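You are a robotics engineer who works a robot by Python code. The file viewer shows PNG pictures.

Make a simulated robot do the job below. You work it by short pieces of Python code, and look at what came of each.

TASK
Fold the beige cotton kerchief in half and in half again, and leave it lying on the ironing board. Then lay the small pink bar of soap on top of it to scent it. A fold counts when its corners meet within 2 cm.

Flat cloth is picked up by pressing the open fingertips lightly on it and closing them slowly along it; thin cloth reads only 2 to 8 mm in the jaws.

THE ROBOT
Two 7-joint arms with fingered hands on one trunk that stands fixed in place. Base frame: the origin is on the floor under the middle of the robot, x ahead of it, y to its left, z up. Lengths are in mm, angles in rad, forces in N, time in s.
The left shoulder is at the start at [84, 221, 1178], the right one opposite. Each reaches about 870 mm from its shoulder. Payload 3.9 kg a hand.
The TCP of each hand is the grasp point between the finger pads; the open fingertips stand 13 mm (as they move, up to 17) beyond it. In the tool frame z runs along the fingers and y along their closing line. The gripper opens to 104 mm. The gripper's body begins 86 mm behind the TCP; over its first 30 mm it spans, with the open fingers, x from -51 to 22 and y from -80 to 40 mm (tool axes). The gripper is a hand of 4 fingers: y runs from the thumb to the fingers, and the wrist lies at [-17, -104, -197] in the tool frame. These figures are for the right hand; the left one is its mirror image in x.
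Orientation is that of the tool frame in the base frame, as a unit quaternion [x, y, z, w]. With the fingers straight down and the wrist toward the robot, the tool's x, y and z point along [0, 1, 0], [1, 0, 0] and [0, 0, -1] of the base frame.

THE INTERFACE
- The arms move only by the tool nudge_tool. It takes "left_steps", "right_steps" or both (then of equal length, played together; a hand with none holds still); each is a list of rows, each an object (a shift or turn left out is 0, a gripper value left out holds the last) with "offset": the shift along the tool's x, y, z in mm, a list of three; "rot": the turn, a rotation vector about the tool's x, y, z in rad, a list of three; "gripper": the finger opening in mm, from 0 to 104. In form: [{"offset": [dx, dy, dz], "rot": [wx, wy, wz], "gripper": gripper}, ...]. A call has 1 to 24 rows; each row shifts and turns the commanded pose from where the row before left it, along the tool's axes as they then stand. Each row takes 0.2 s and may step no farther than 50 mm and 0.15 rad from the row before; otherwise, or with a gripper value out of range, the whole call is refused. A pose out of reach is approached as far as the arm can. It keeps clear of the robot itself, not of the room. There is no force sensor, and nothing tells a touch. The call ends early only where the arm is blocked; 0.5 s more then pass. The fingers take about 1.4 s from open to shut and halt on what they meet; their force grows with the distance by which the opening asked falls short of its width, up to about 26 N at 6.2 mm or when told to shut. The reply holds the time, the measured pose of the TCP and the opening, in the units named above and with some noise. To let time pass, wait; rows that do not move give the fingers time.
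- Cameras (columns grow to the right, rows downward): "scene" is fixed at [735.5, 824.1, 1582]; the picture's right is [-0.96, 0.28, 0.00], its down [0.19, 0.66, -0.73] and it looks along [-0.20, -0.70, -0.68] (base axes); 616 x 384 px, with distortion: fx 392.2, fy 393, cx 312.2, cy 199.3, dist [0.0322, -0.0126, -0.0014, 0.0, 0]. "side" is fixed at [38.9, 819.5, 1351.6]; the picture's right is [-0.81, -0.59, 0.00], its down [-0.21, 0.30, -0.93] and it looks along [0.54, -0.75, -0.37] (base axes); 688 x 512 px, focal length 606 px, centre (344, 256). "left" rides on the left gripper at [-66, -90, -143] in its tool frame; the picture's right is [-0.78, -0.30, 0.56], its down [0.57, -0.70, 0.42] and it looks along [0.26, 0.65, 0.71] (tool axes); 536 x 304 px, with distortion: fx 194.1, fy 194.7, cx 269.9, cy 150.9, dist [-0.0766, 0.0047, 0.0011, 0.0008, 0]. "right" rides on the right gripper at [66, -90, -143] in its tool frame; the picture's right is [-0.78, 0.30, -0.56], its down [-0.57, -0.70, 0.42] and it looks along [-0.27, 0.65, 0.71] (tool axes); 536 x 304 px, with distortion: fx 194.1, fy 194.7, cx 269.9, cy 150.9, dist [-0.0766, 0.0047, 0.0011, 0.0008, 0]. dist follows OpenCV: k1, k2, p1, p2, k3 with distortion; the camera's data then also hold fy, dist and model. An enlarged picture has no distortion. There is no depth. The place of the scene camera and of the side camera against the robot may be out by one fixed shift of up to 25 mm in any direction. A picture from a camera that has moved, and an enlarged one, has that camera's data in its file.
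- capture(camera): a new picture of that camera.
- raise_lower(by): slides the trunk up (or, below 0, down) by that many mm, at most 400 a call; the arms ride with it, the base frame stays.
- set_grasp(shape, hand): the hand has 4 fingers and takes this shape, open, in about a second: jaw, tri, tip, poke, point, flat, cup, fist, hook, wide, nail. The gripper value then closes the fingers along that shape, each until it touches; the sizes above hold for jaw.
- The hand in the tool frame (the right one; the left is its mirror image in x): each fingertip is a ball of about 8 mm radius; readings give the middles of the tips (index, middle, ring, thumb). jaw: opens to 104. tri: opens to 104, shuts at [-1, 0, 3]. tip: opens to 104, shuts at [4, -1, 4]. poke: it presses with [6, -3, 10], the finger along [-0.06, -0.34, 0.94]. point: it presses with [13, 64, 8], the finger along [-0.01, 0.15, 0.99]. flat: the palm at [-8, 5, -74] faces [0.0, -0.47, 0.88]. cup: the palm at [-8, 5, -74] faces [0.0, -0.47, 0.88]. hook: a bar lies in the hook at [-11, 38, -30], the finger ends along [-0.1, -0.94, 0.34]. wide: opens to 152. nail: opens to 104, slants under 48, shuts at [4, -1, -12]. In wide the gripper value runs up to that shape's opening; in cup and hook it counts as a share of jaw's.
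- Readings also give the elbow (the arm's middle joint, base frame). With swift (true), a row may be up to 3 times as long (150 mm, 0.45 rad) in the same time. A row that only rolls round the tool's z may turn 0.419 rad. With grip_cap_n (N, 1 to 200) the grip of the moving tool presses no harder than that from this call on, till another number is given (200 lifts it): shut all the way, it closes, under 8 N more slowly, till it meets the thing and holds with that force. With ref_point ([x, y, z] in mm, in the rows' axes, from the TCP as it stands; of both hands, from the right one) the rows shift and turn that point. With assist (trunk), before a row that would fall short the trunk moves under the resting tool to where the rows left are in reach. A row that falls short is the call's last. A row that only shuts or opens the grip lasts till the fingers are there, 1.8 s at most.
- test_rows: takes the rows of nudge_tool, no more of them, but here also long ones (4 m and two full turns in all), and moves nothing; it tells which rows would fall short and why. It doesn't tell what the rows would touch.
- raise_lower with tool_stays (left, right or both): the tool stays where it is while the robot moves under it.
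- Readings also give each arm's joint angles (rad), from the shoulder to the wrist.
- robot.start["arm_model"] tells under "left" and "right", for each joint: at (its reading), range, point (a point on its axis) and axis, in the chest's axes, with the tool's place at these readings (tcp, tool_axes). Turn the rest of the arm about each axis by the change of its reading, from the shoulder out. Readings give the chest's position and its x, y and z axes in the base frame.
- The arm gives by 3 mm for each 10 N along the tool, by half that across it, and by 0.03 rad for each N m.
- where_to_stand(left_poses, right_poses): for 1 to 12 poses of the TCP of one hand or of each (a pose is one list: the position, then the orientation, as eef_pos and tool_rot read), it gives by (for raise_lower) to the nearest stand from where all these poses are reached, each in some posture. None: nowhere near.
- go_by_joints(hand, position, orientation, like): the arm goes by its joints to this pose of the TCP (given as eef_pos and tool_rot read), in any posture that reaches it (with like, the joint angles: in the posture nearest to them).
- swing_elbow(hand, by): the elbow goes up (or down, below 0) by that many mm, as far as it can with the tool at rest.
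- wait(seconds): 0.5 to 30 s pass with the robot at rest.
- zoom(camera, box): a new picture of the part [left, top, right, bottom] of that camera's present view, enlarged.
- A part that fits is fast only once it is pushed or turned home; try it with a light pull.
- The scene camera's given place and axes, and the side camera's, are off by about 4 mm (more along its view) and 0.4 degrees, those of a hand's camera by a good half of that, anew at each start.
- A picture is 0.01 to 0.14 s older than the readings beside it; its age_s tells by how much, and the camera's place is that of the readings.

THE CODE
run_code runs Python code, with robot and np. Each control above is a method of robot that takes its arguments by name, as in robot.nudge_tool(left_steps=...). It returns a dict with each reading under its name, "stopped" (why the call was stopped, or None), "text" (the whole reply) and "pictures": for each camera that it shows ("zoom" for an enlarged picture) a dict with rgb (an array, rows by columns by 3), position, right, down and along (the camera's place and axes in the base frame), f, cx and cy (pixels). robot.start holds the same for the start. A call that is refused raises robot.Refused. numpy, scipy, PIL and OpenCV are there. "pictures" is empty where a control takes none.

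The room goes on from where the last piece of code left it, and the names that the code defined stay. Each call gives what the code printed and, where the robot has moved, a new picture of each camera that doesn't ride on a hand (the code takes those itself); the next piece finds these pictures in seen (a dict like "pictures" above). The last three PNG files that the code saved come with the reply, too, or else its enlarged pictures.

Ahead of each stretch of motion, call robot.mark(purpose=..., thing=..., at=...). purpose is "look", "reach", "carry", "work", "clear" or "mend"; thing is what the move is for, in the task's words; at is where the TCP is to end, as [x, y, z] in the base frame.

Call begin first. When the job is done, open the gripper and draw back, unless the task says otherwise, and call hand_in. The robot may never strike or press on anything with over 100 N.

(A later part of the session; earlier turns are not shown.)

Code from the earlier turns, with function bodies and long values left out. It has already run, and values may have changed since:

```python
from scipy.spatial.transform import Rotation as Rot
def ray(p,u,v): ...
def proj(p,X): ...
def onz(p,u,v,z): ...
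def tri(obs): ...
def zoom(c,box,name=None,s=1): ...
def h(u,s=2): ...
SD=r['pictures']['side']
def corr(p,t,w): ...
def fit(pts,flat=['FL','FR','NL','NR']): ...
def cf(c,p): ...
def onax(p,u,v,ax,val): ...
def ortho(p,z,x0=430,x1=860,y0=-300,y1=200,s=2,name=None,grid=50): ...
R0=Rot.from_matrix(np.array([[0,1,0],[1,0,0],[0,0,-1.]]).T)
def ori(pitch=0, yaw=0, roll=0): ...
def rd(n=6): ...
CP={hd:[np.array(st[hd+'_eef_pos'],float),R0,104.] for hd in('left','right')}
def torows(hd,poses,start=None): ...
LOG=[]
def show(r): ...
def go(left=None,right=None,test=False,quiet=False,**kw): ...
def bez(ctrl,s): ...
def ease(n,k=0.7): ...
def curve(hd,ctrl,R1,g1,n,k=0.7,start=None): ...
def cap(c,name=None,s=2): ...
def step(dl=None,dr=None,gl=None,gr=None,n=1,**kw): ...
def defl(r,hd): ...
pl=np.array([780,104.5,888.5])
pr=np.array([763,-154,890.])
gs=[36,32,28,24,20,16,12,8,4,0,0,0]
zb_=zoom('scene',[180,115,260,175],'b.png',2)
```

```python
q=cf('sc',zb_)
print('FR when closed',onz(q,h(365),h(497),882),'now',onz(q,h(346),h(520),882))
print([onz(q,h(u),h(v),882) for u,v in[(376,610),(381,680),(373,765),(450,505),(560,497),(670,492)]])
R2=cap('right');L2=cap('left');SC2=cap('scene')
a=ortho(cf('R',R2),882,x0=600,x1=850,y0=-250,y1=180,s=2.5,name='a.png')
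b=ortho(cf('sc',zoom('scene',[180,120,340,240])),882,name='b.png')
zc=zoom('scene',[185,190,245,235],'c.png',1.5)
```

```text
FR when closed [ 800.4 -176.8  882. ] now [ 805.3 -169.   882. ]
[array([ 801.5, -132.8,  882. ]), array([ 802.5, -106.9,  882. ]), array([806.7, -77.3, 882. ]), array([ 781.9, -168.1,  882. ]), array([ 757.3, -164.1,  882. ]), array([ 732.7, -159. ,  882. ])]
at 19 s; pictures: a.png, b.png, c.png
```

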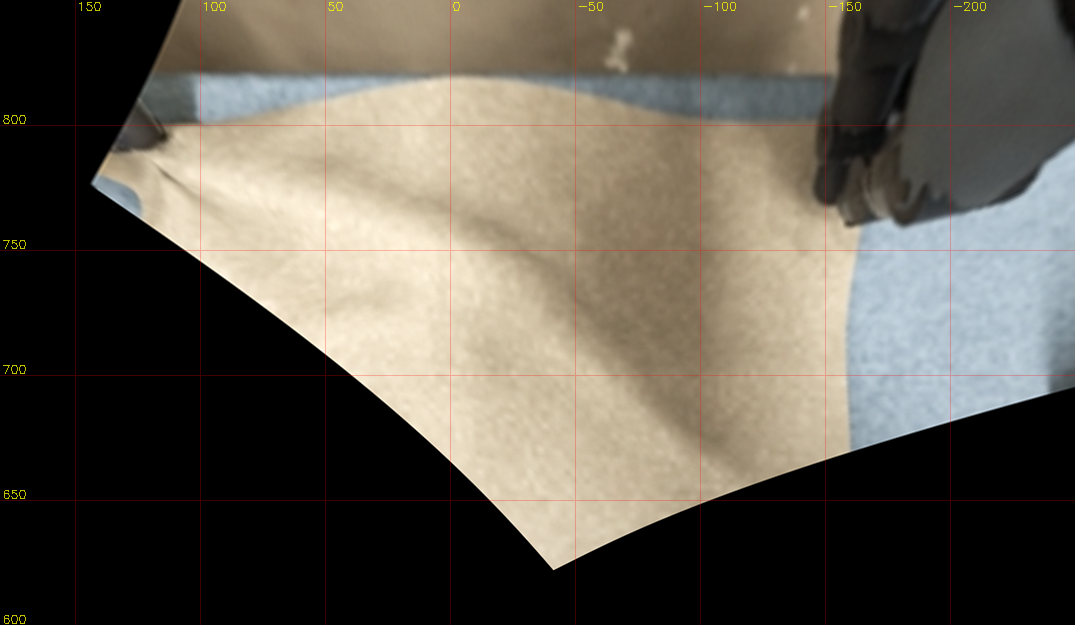

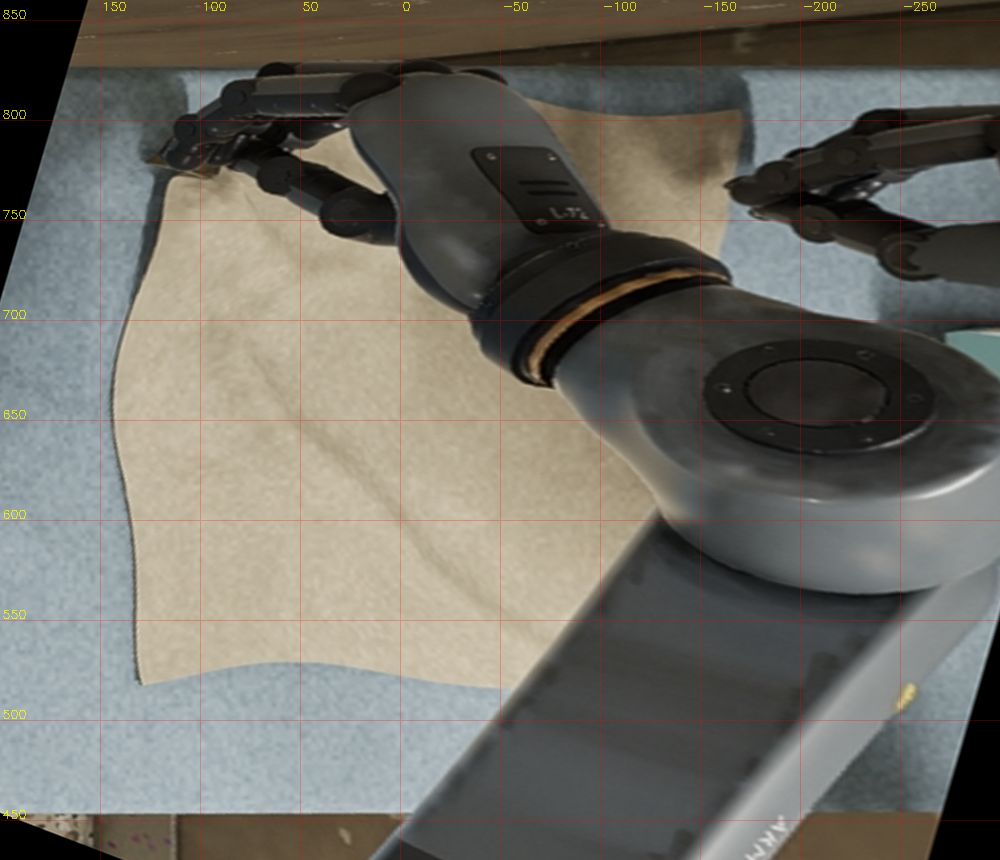

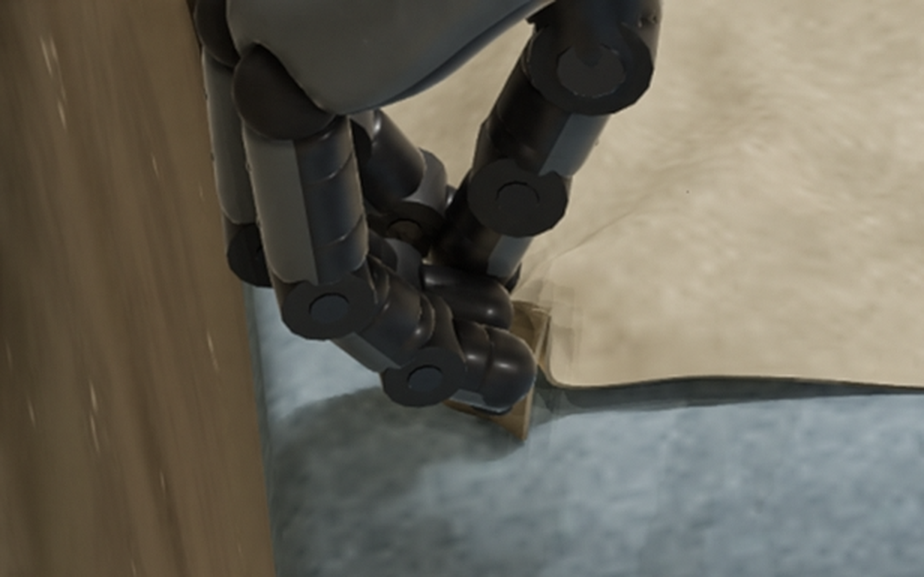

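```python
robot.mark(purpose='mend',thing='pinch the far right corner of the kerchief again',at=[763,-143,893])
Rp=ori(1.5)
rows=[(np.array([761,-150,907.]),R0,48),(np.array([763,-145,906.]),Rp,48),(np.array([763,-143,904.]),Rp,48),(np.array([763,-143,901.]),Rp,48),(np.array([763,-143,897.]),Rp,48),(np.array([763,-143,893.]),Rp,48),(np.array([763,-143,889.5]),Rp,48)]
r=go(right=rows)
za=zoom('scene',[185,130,245,170],'a.png',1.5)
pr=CP['right'][0]
r=go(right=[(pr,Rp,g) for g in (44.5,41,37.5,34,30.5,27,23.5)])
zb_=zoom('scene',[185,130,245,170],'b.png',1.5)
zc=zoom('right',[220,140,300,240],'c.png',2)
```

```text
left p [777.  103.5 908.4] err [ 0.  -1.   1.4] rot err mrad [2.8 0.  0. ] gap 1.9 elbow [358.0, 273.8, 1089.4]
   tips [[-6.7, 5.8, 2.4], [11.1, 8.3, 2.7], [30.2, 4.5, 0.3], [-0.4, 5.0, -1.5]] tipz [906.  905.7 908.2 909.9] j [1.14, 0.47, -0.96, 1.04, 0.71, -1.09, 0.81]
right p [ 763.3 -142.5  893. ] err [0.3 0.5 3.5] rot err mrad [1.4 2.1 0. ] gap 46.9 elbow [335.4, -305.9, 1057.5]
   tips [[10.1, 31.6, 4.2], [-11.1, 32.2, 4.2], [-32.0, 32.0, -0.5], [-1.3, -32.6, 3.6]] tipz [889.6 889.6 894.2 888.6] j [0.98, 0.53, -0.82, 1.18, 0.59, -1.1, 0.76]
t 20.8 stopped None chest [-0.2, 0.5, 1173.3]
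left p [778.9 103.4 908.5] err [ 1.9 -1.1  1.5] rot err mrad [2.8 0.  0. ] gap 1.9 elbow [358.0, 273.8, 1089.4]
   tips [[-6.7, 5.8, 2.4], [11.1, 8.3, 2.7], [30.2, 4.5, 0.3], [-0.4, 5.0, -1.5]] tipz [906.1 905.8 908.3 910. ] j [1.14, 0.47, -0.96, 1.04, 0.71, -1.09, 0.81]
right p [ 765.1 -142.6  892.7] err [2.1 0.4 3.2] rot err mrad [ 2.8 -2.1 -1.4] gap 23.6 elbow [336.5, -305.6, 1055.3]
   tips [[8.1, 20.2, 4.0], [-12.0, 20.8, 3.8], [-31.1, 20.1, 0.0], [0.1, -18.4, 1.9]] tipz [889.3 889.5 893.2 890.3] j [0.98, 0.53, -0.82, 1.18, 0.59, -1.1, 0.76]
t 23.3 stopped None chest [0.7, -1.0, 1172.2]
at 24 s; pictures: scene, side, a.png, b.png, c.png
```

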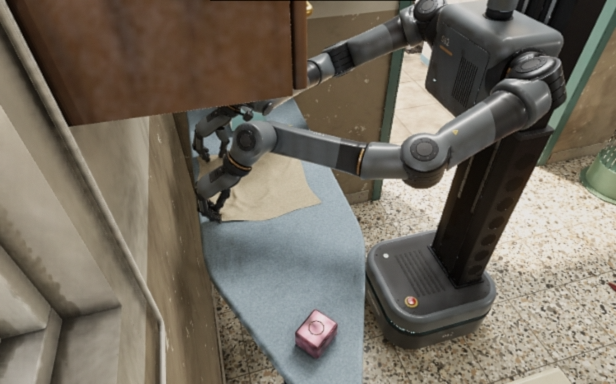

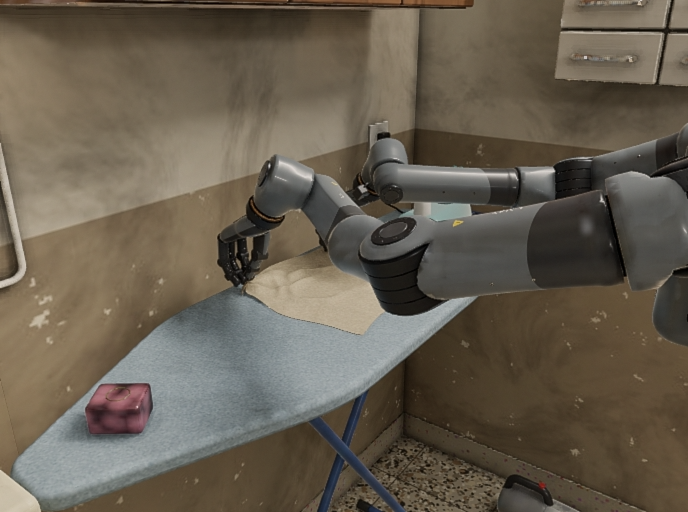

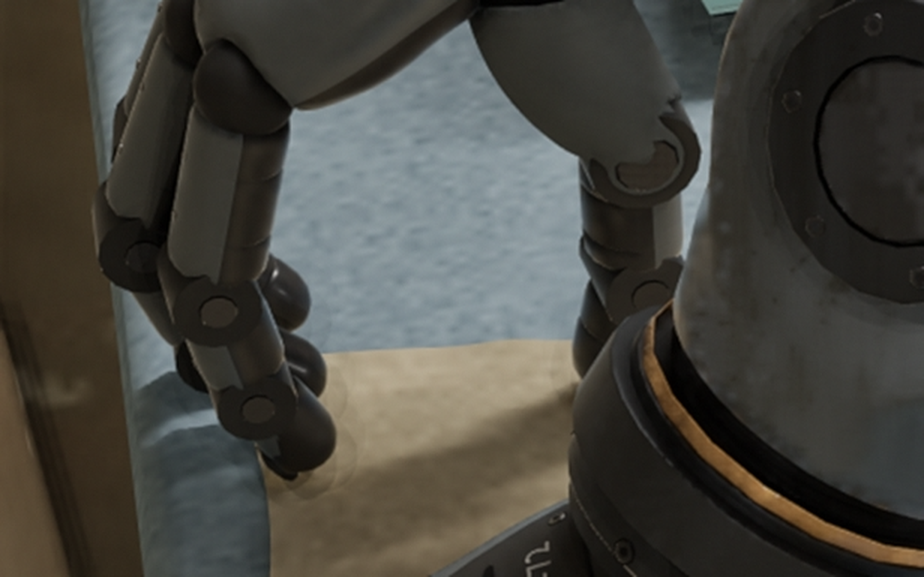

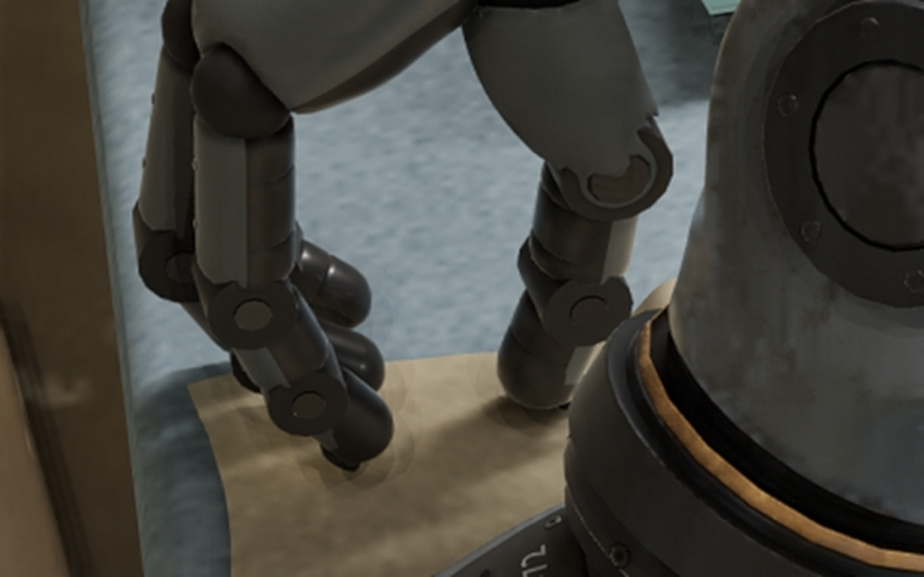

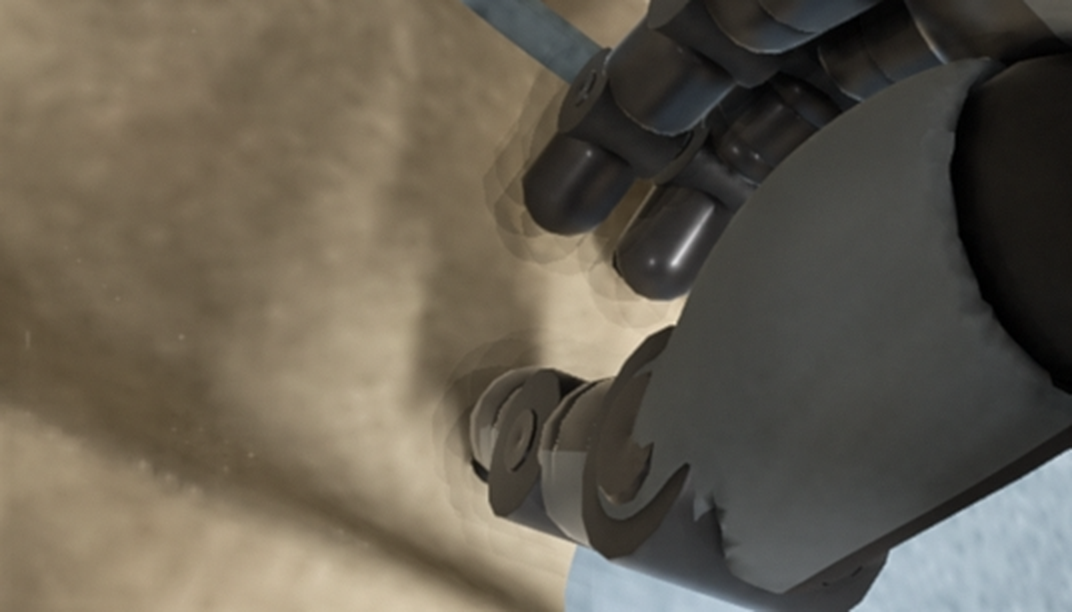

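```python
r=LOG[-1]
tw=np.array(r['right_eef_pos'])+Rot.from_quat(r['right_tool_rot']).apply(r['right_fingertips'])
L3=cap('left');print(proj(cf('L',L3),tw));print(proj(cf('sd',SD),tw))
za=zoom('left',[476,0,536,70],'a.png',2)
zb_=zoom('side',[300,215,370,275],'b.png',1.5)
zc=zoom('scene',[192,143,232,168],'c.png',2)
```

```text
[[499.9  36.5]
 [517.   23. ]
 [535.5   7.5]
 [555.5  50.5]]
[[326.7 248.5]
 [332.1 245.6]
 [337.7 241.6]
 [343.6 250.7]]
at 24 s; pictures: a.png, b.png, c.png
```

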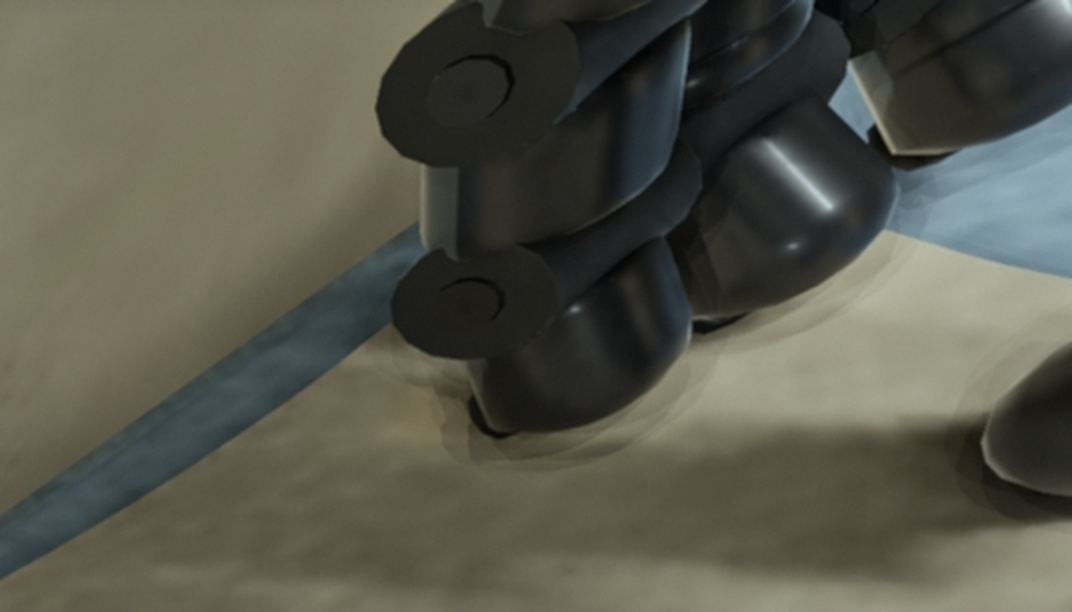

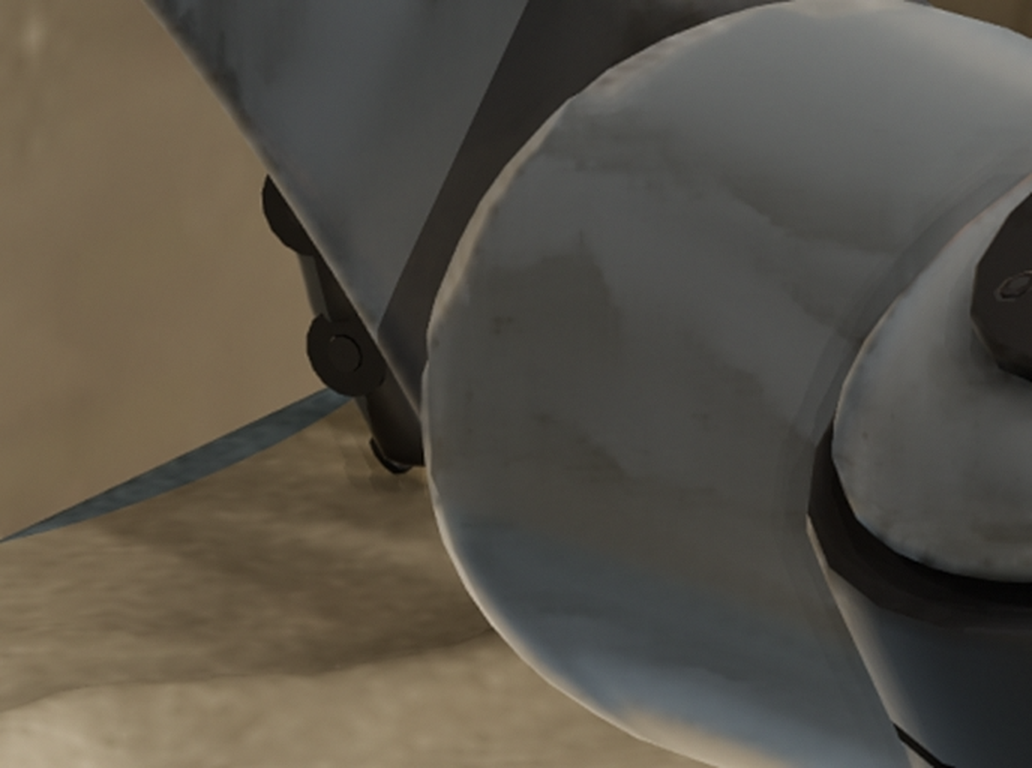

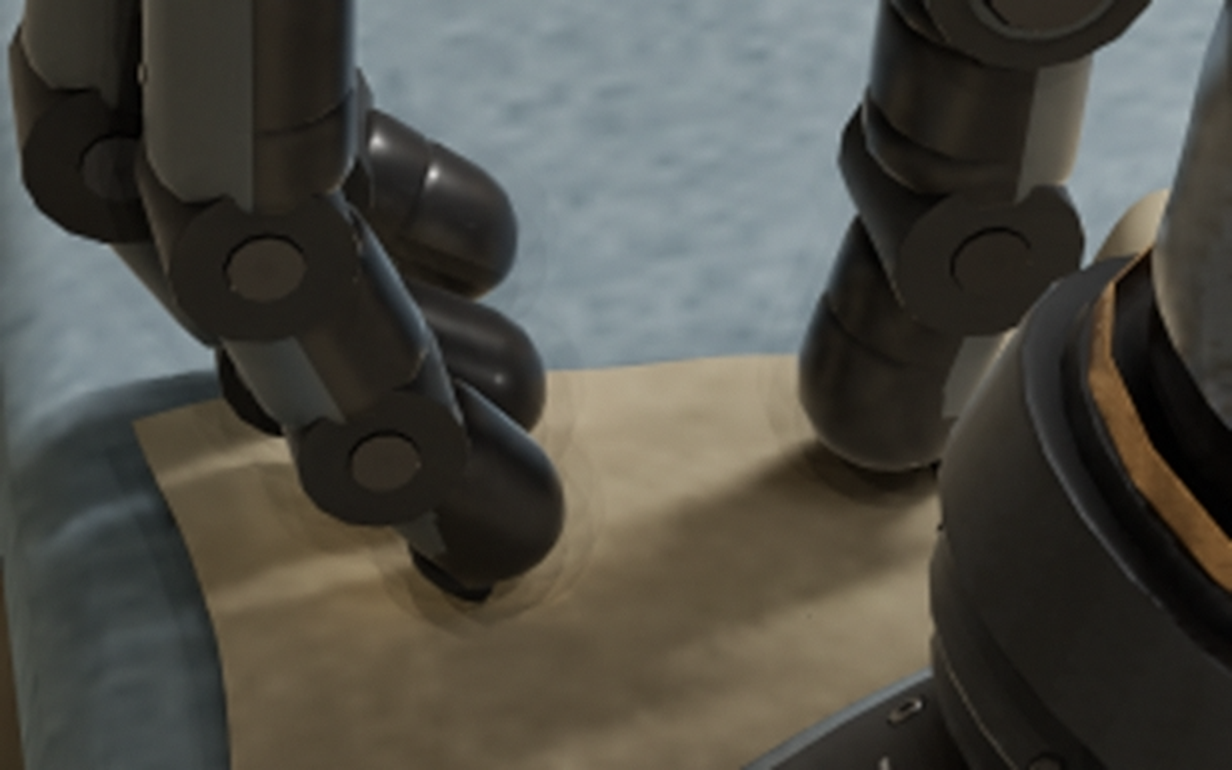

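```python
q=cf('sc',zc)
print([onz(q,h(u),h(v),882) for u,v in[(133,421),(200,570),(228,700),(550,370),(790,355)]])
robot.mark(purpose='mend',thing='pinch the far right corner of the kerchief again',at=[754,-137,893])
rows=[(np.array([763,-143,896.]),Rp,23.5),(np.array([762,-142,903.]),Rp,23.5),(np.array([760,-140,908.]),R0,84),(np.array([757,-138,909.]),R0,84),(np.array([755,-137,908.]),R0,84),(np.array([754,-137,906.]),R0,84),(np.array([754,-137,903.]),R0,84),(np.array([754,-137,900.]),R0,84)]
r=go(right=rows)
za=zoom('scene',[185,130,255,175],'a.png',2)
zb_=zoom('right',[200,120,320,270],'b.png',2)
zc=zoom('left',[456,0,536,70],'c.png',2)
```

```text
[array([ 813.5, -165.6,  882. ]), array([ 809.1, -140.1,  882. ]), array([ 808.2, -119.2,  882. ]), array([ 774.4, -162.6,  882. ]), array([ 752.1, -158.6,  882. ])]
left p [778.9 103.4 908.4] err [ 1.9 -1.1  1.4] rot err mrad [0.  2.8 0. ] gap 1.9 elbow [358.0, 273.8, 1089.4]
   tips [[-6.7, 5.8, 2.4], [11.1, 8.3, 2.7], [30.2, 4.5, 0.3], [-0.4, 5.0, -1.5]] tipz [906.  905.7 908.1 909.9] j [1.14, 0.47, -0.96, 1.04, 0.71, -1.09, 0.81]
right p [ 754.5 -137.4  902.1] err [ 0.5 -0.4  2.1] rot err mrad [-1.4  1.4  0. ] gap 84.0 elbow [336.5, -306.3, 1056.7]
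   tips [[11.2, 49.6, 3.9], [-11.0, 48.4, 3.0], [-34.2, 48.6, 1.5], [0.4, -51.1, 3.0]] tipz [898.1 899.  900.6 899.2] j [0.98, 0.53, -0.8, 1.22, 0.61, -1.17, 0.76]
t 25.4 stopped None chest [0.8, -1.2, 1172.1]
at 25 s; pictures: scene, side, a.png, b.png, c.png
```

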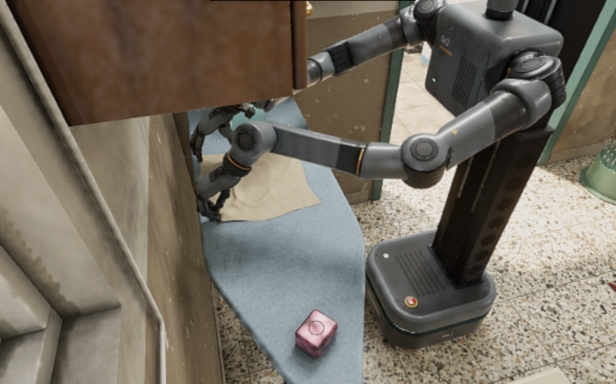

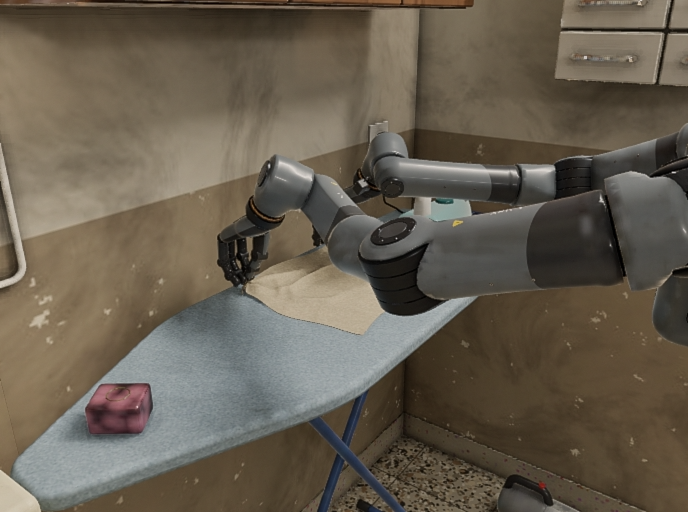

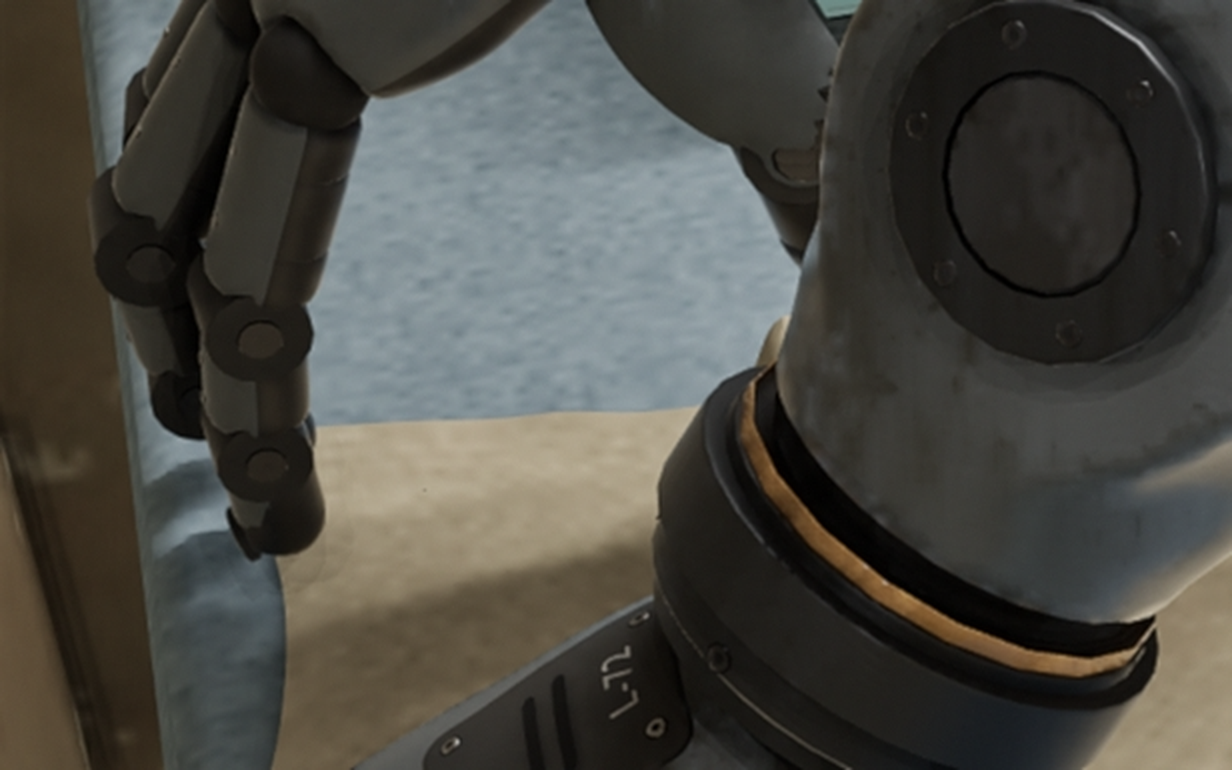

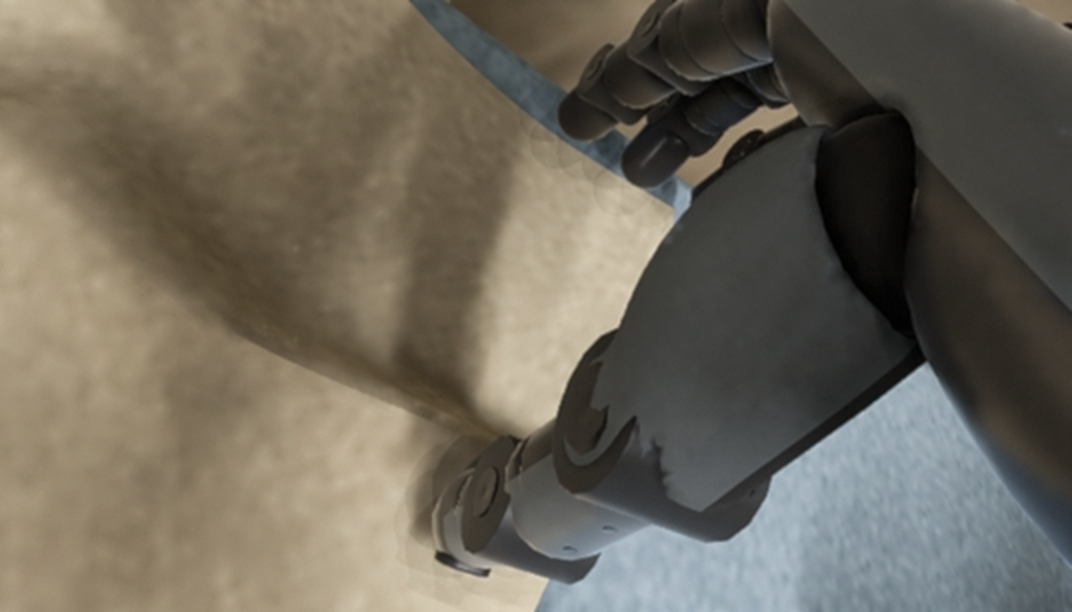

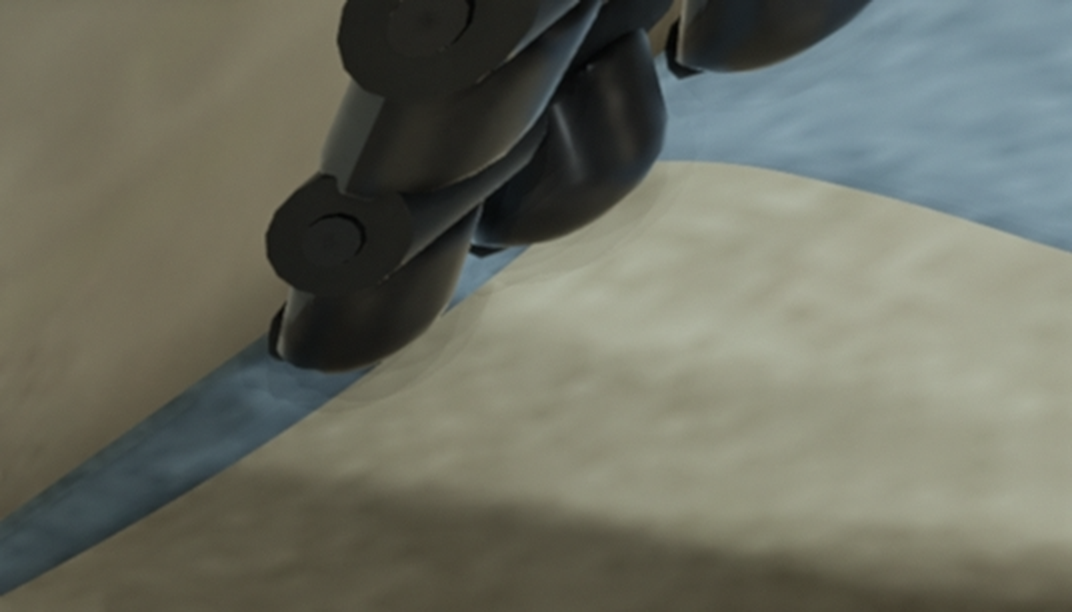

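```python
r=go(right=[(np.array([752,-137,z]),R0,84) for z in (896,892,888.5)],quiet=True);show(r)
pr=CP['right'][0]
r=go(right=[(pr,R0,g) for g in np.arange(80,43,-4.)])
za=zoom('scene',[185,130,255,175],'a.png',2)
zb_=zoom('right',[200,120,320,270],'b.png',2)
```

```text
left p [777.6 103.1 907.9] err [ 0.6 -1.4  0.9] rot err mrad [-1.4  1.4  0. ] gap 1.9 elbow [358.0, 273.8, 1089.4]
   tips [[-6.7, 5.8, 2.4], [11.1, 8.3, 2.7], [30.2, 4.5, 0.3], [-0.4, 5.0, -1.5]] tipz [905.5 905.2 907.6 909.4] j [1.14, 0.47, -0.96, 1.04, 0.71, -1.09, 0.81]
right p [ 751.4 -137.   892.5] err [-0.6  0.   4. ] rot err mrad [ 0.  -5.7  0. ] gap 83.6 elbow [333.5, -307.4, 1052.8]
   tips [[11.2, 49.6, 3.9], [-11.0, 48.4, 3.0], [-34.2, 48.6, 1.5], [0.4, -51.1, 3.0]] tipz [888.9 889.8 891.3 889.2] j [0.96, 0.53, -0.81, 1.23, 0.59, -1.15, 0.77]
t 26.4 stopped None chest [-1.3, -0.8, 1173.0]
left p [777.8 103.3 907.9] err [ 0.8 -1.2  0.9] rot err mrad [-1.4  1.4  0. ] gap 1.9 elbow [358.0, 273.8, 1089.4]
   tips [[-6.7, 5.8, 2.4], [11.1, 8.3, 2.7], [30.2, 4.5, 0.3], [-0.4, 5.0, -1.5]] tipz [905.5 905.2 907.6 909.4] j [1.14, 0.47, -0.96, 1.04, 0.71, -1.09, 0.81]
right p [ 753.2 -136.9  892.3] err [1.2 0.1 3.8] rot err mrad [ 0.  -2.8  0. ] gap 27.7 elbow [333.8, -306.0, 1054.4]
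   tips [[8.2, 19.1, 2.8], [-11.1, 22.2, 3.2], [-30.7, 19.7, 0.5], [0.0, -16.0, 0.5]] tipz [889.6 889.2 891.9 891.8] j [0.96, 0.53, -0.81, 1.22, 0.59, -1.15, 0.77]
t 31.0 stopped None chest [-1.1, -0.7, 1173.0]
at 31 s; pictures: scene, side, a.png, b.png
```

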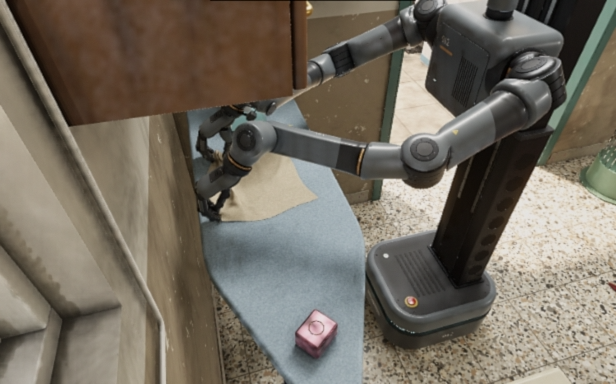

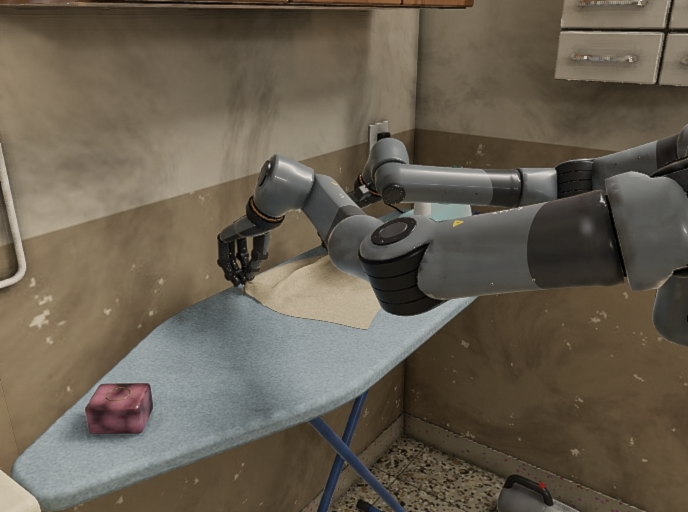

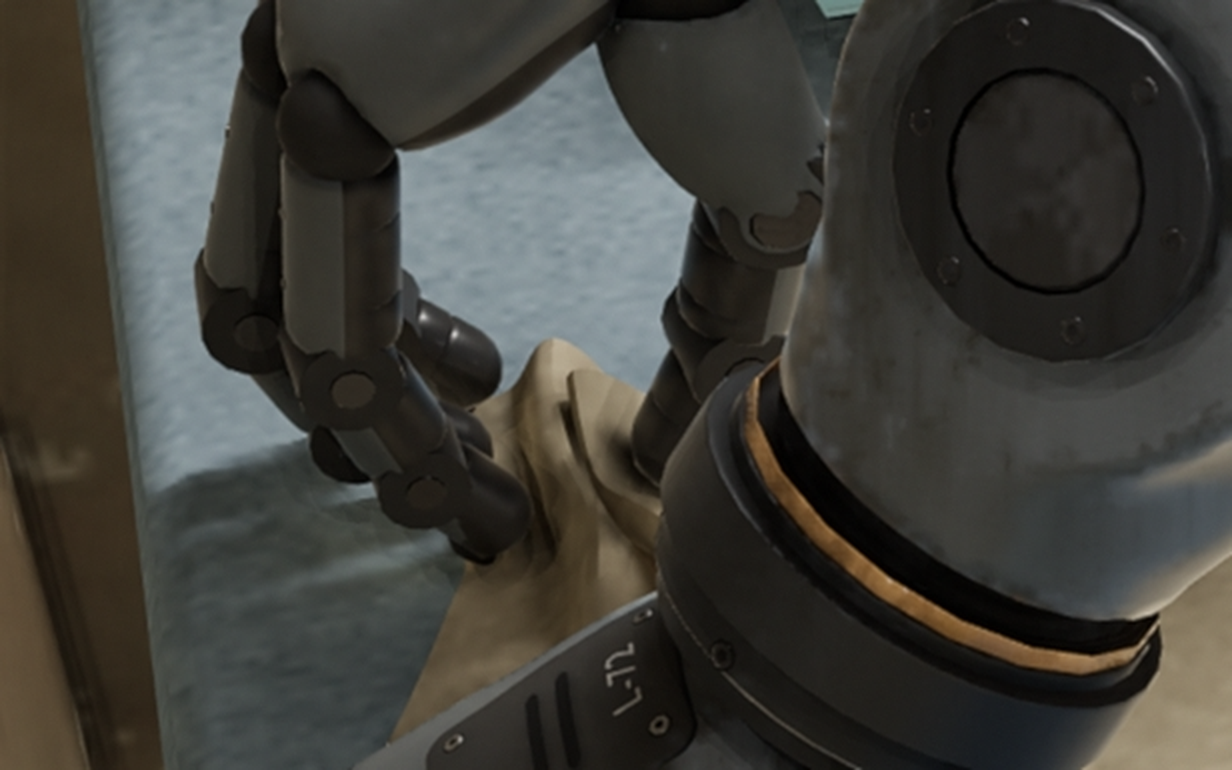

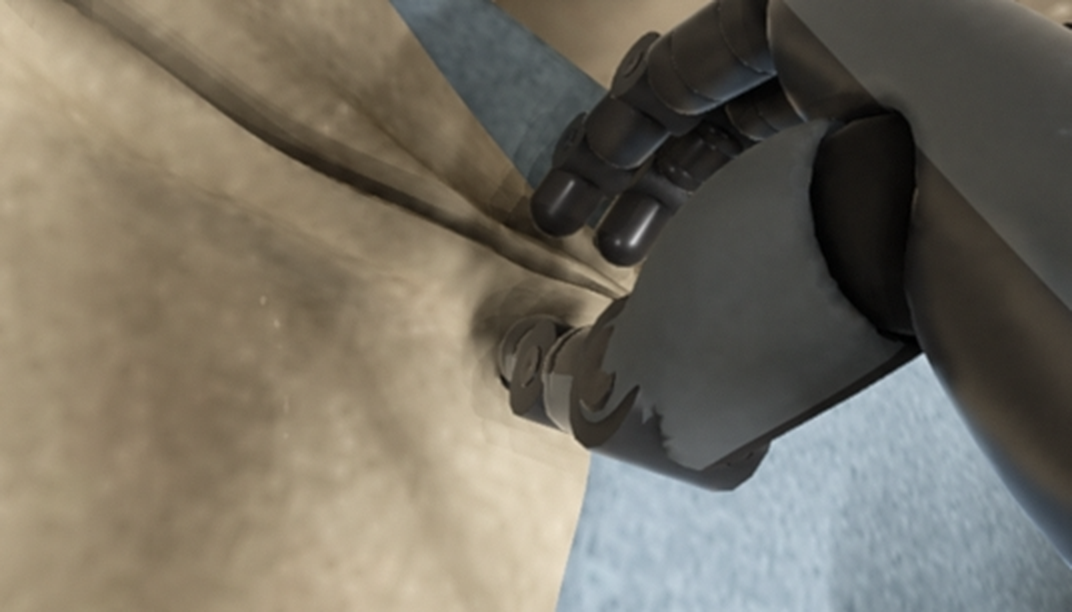

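```python
pr=CP['right'][0]+[0,0,1]
r=go(right=[(pr,R0,g) for g in (24,20,16,12,8,4,0,0,0)])
robot.mark(purpose='work',thing='lift the far corners of the kerchief',at=[752,-139,915])
r=go(curve('left',[(776,104.5,912),(772,104.5,918)],R0,0,4),curve('right',[(752,-137,905),(750,-139,918)],R0,0,4))
za=zoom('scene',[185,120,265,175],'a.png',2)
zb_=zoom('right',[200,120,320,270],'b.png',2)
zc=zoom('side',[200,225,400,345],'c.png',1.5)
```

```text
left p [777.8 103.2 907.7] err [ 0.8 -1.3  0.7] rot err mrad [-1.4  1.4  0. ] gap 1.9 elbow [358.3, 276.8, 1093.2]
   tips [[-6.7, 5.8, 2.4], [11.1, 8.3, 2.7], [30.2, 4.5, 0.3], [-0.4, 5.0, -1.5]] tipz [905.3 905.  907.4 909.2] j [1.14, 0.47, -0.96, 1.04, 0.71, -1.09, 0.81]
right p [ 753.1 -136.7  892.8] err [1.1 0.3 3.3] rot err mrad [0. 0. 0.] gap 6.1 elbow [335.1, -307.8, 1055.9]
   tips [[7.5, 11.4, 4.5], [-11.5, 9.6, 3.0], [-30.6, 6.1, 1.3], [1.1, -3.0, 0.1]] tipz [888.3 889.8 891.5 892.7] j [0.96, 0.53, -0.81, 1.22, 0.59, -1.15, 0.77]
t 33.5 stopped None chest [-1.0, -0.7, 1172.9]
left p [773.  104.3 920.6] err [ 1.  -0.2  2.6] rot err mrad [-1.4  1.4  0. ] gap 1.9 elbow [359.0, 283.0, 1092.9]
   tips [[-6.7, 5.8, 2.4], [11.1, 8.3, 2.7], [30.2, 4.5, 0.3], [-0.4, 5.0, -1.5]] tipz [918.2 917.9 920.3 922.1] j [1.13, 0.5, -0.95, 1.1, 0.71, -1.12, 0.82]
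right p [ 748.6 -140.1  920.1] err [-1.4 -1.1  2.1] rot err mrad [0. 0. 0.] gap 5.6 elbow [334.4, -312.1, 1062.5]
   tips [[7.5, 11.4, 4.5], [-11.5, 9.6, 3.0], [-30.6, 6.1, 1.3], [1.1, -3.0, 0.1]] tipz [915.6 917.1 918.8 920. ] j [0.98, 0.56, -0.78, 1.28, 0.61, -1.21, 0.76]
t 34.7 stopped None chest [-0.5, 0.7, 1172.4]
at 35 s; pictures: scene, side, a.png, b.png, c.png
```

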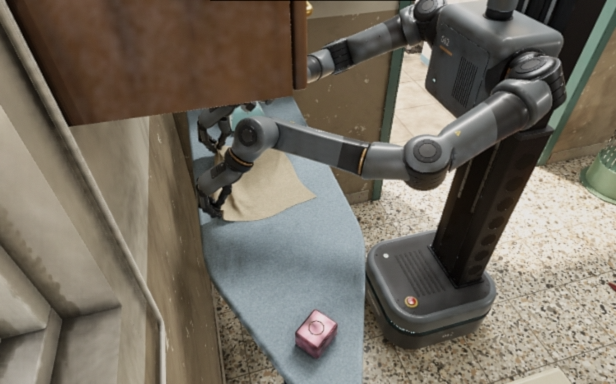

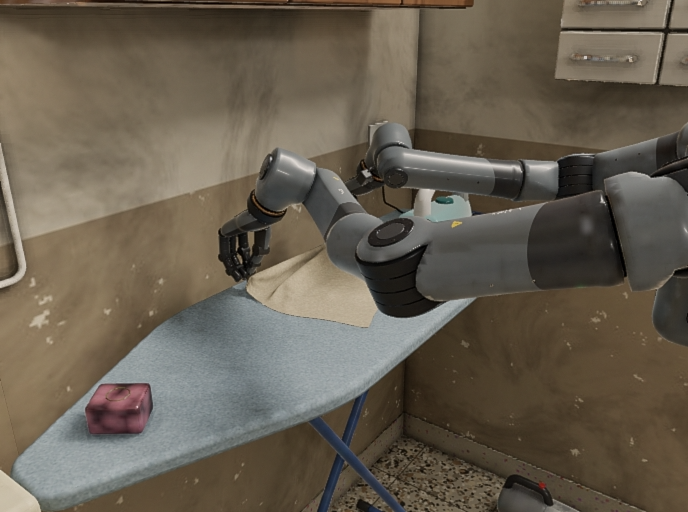

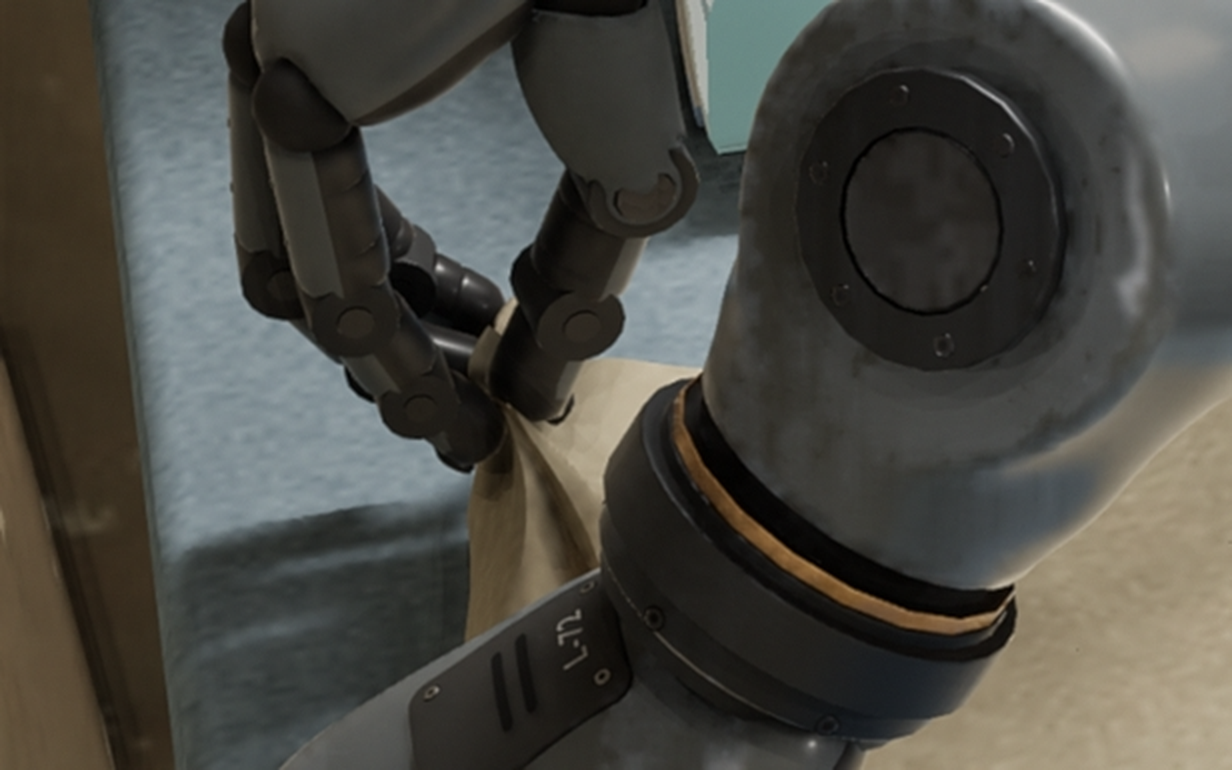

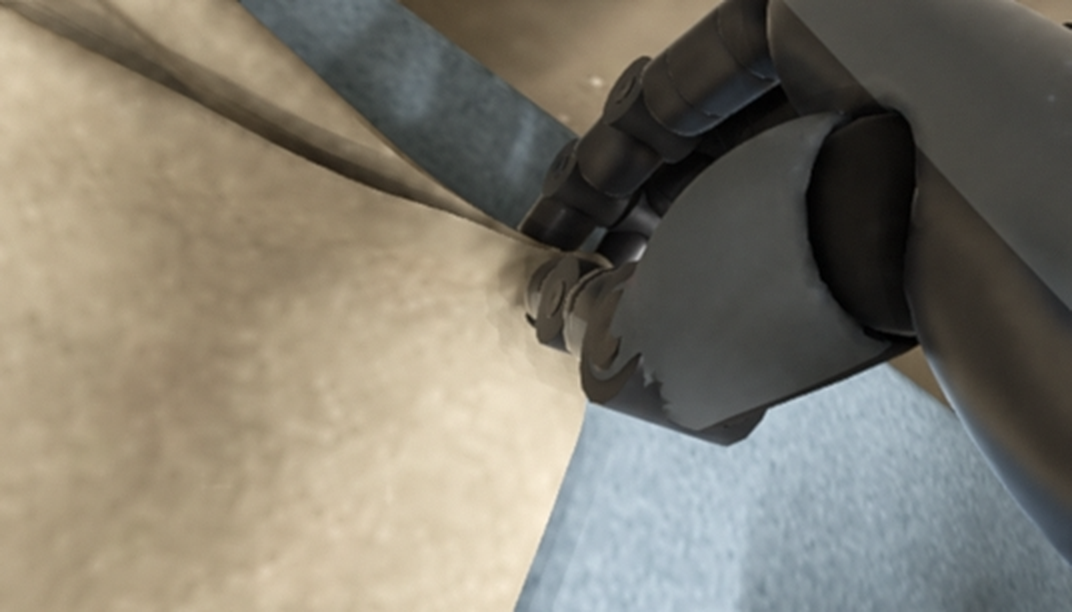

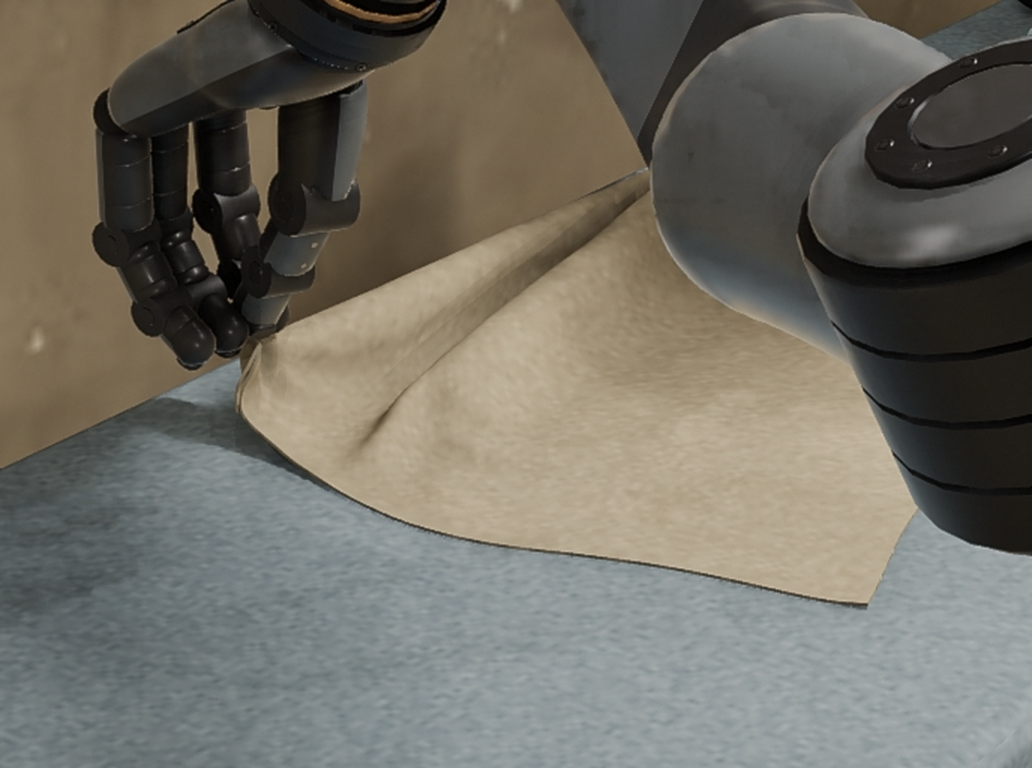

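```python
L4=cap('left','a.png');R4=cap('right','b.png')
zs=zoom('scene',[180,120,340,240])
b=ortho(cf('sc',zs),882,name='c.png')
print(onz(cf('sd',zc),h(868,1.5),h(604,1.5),882))
```

```text
[525.2  96.8 882. ]
at 35 s; pictures: a.png, b.png, c.png
```

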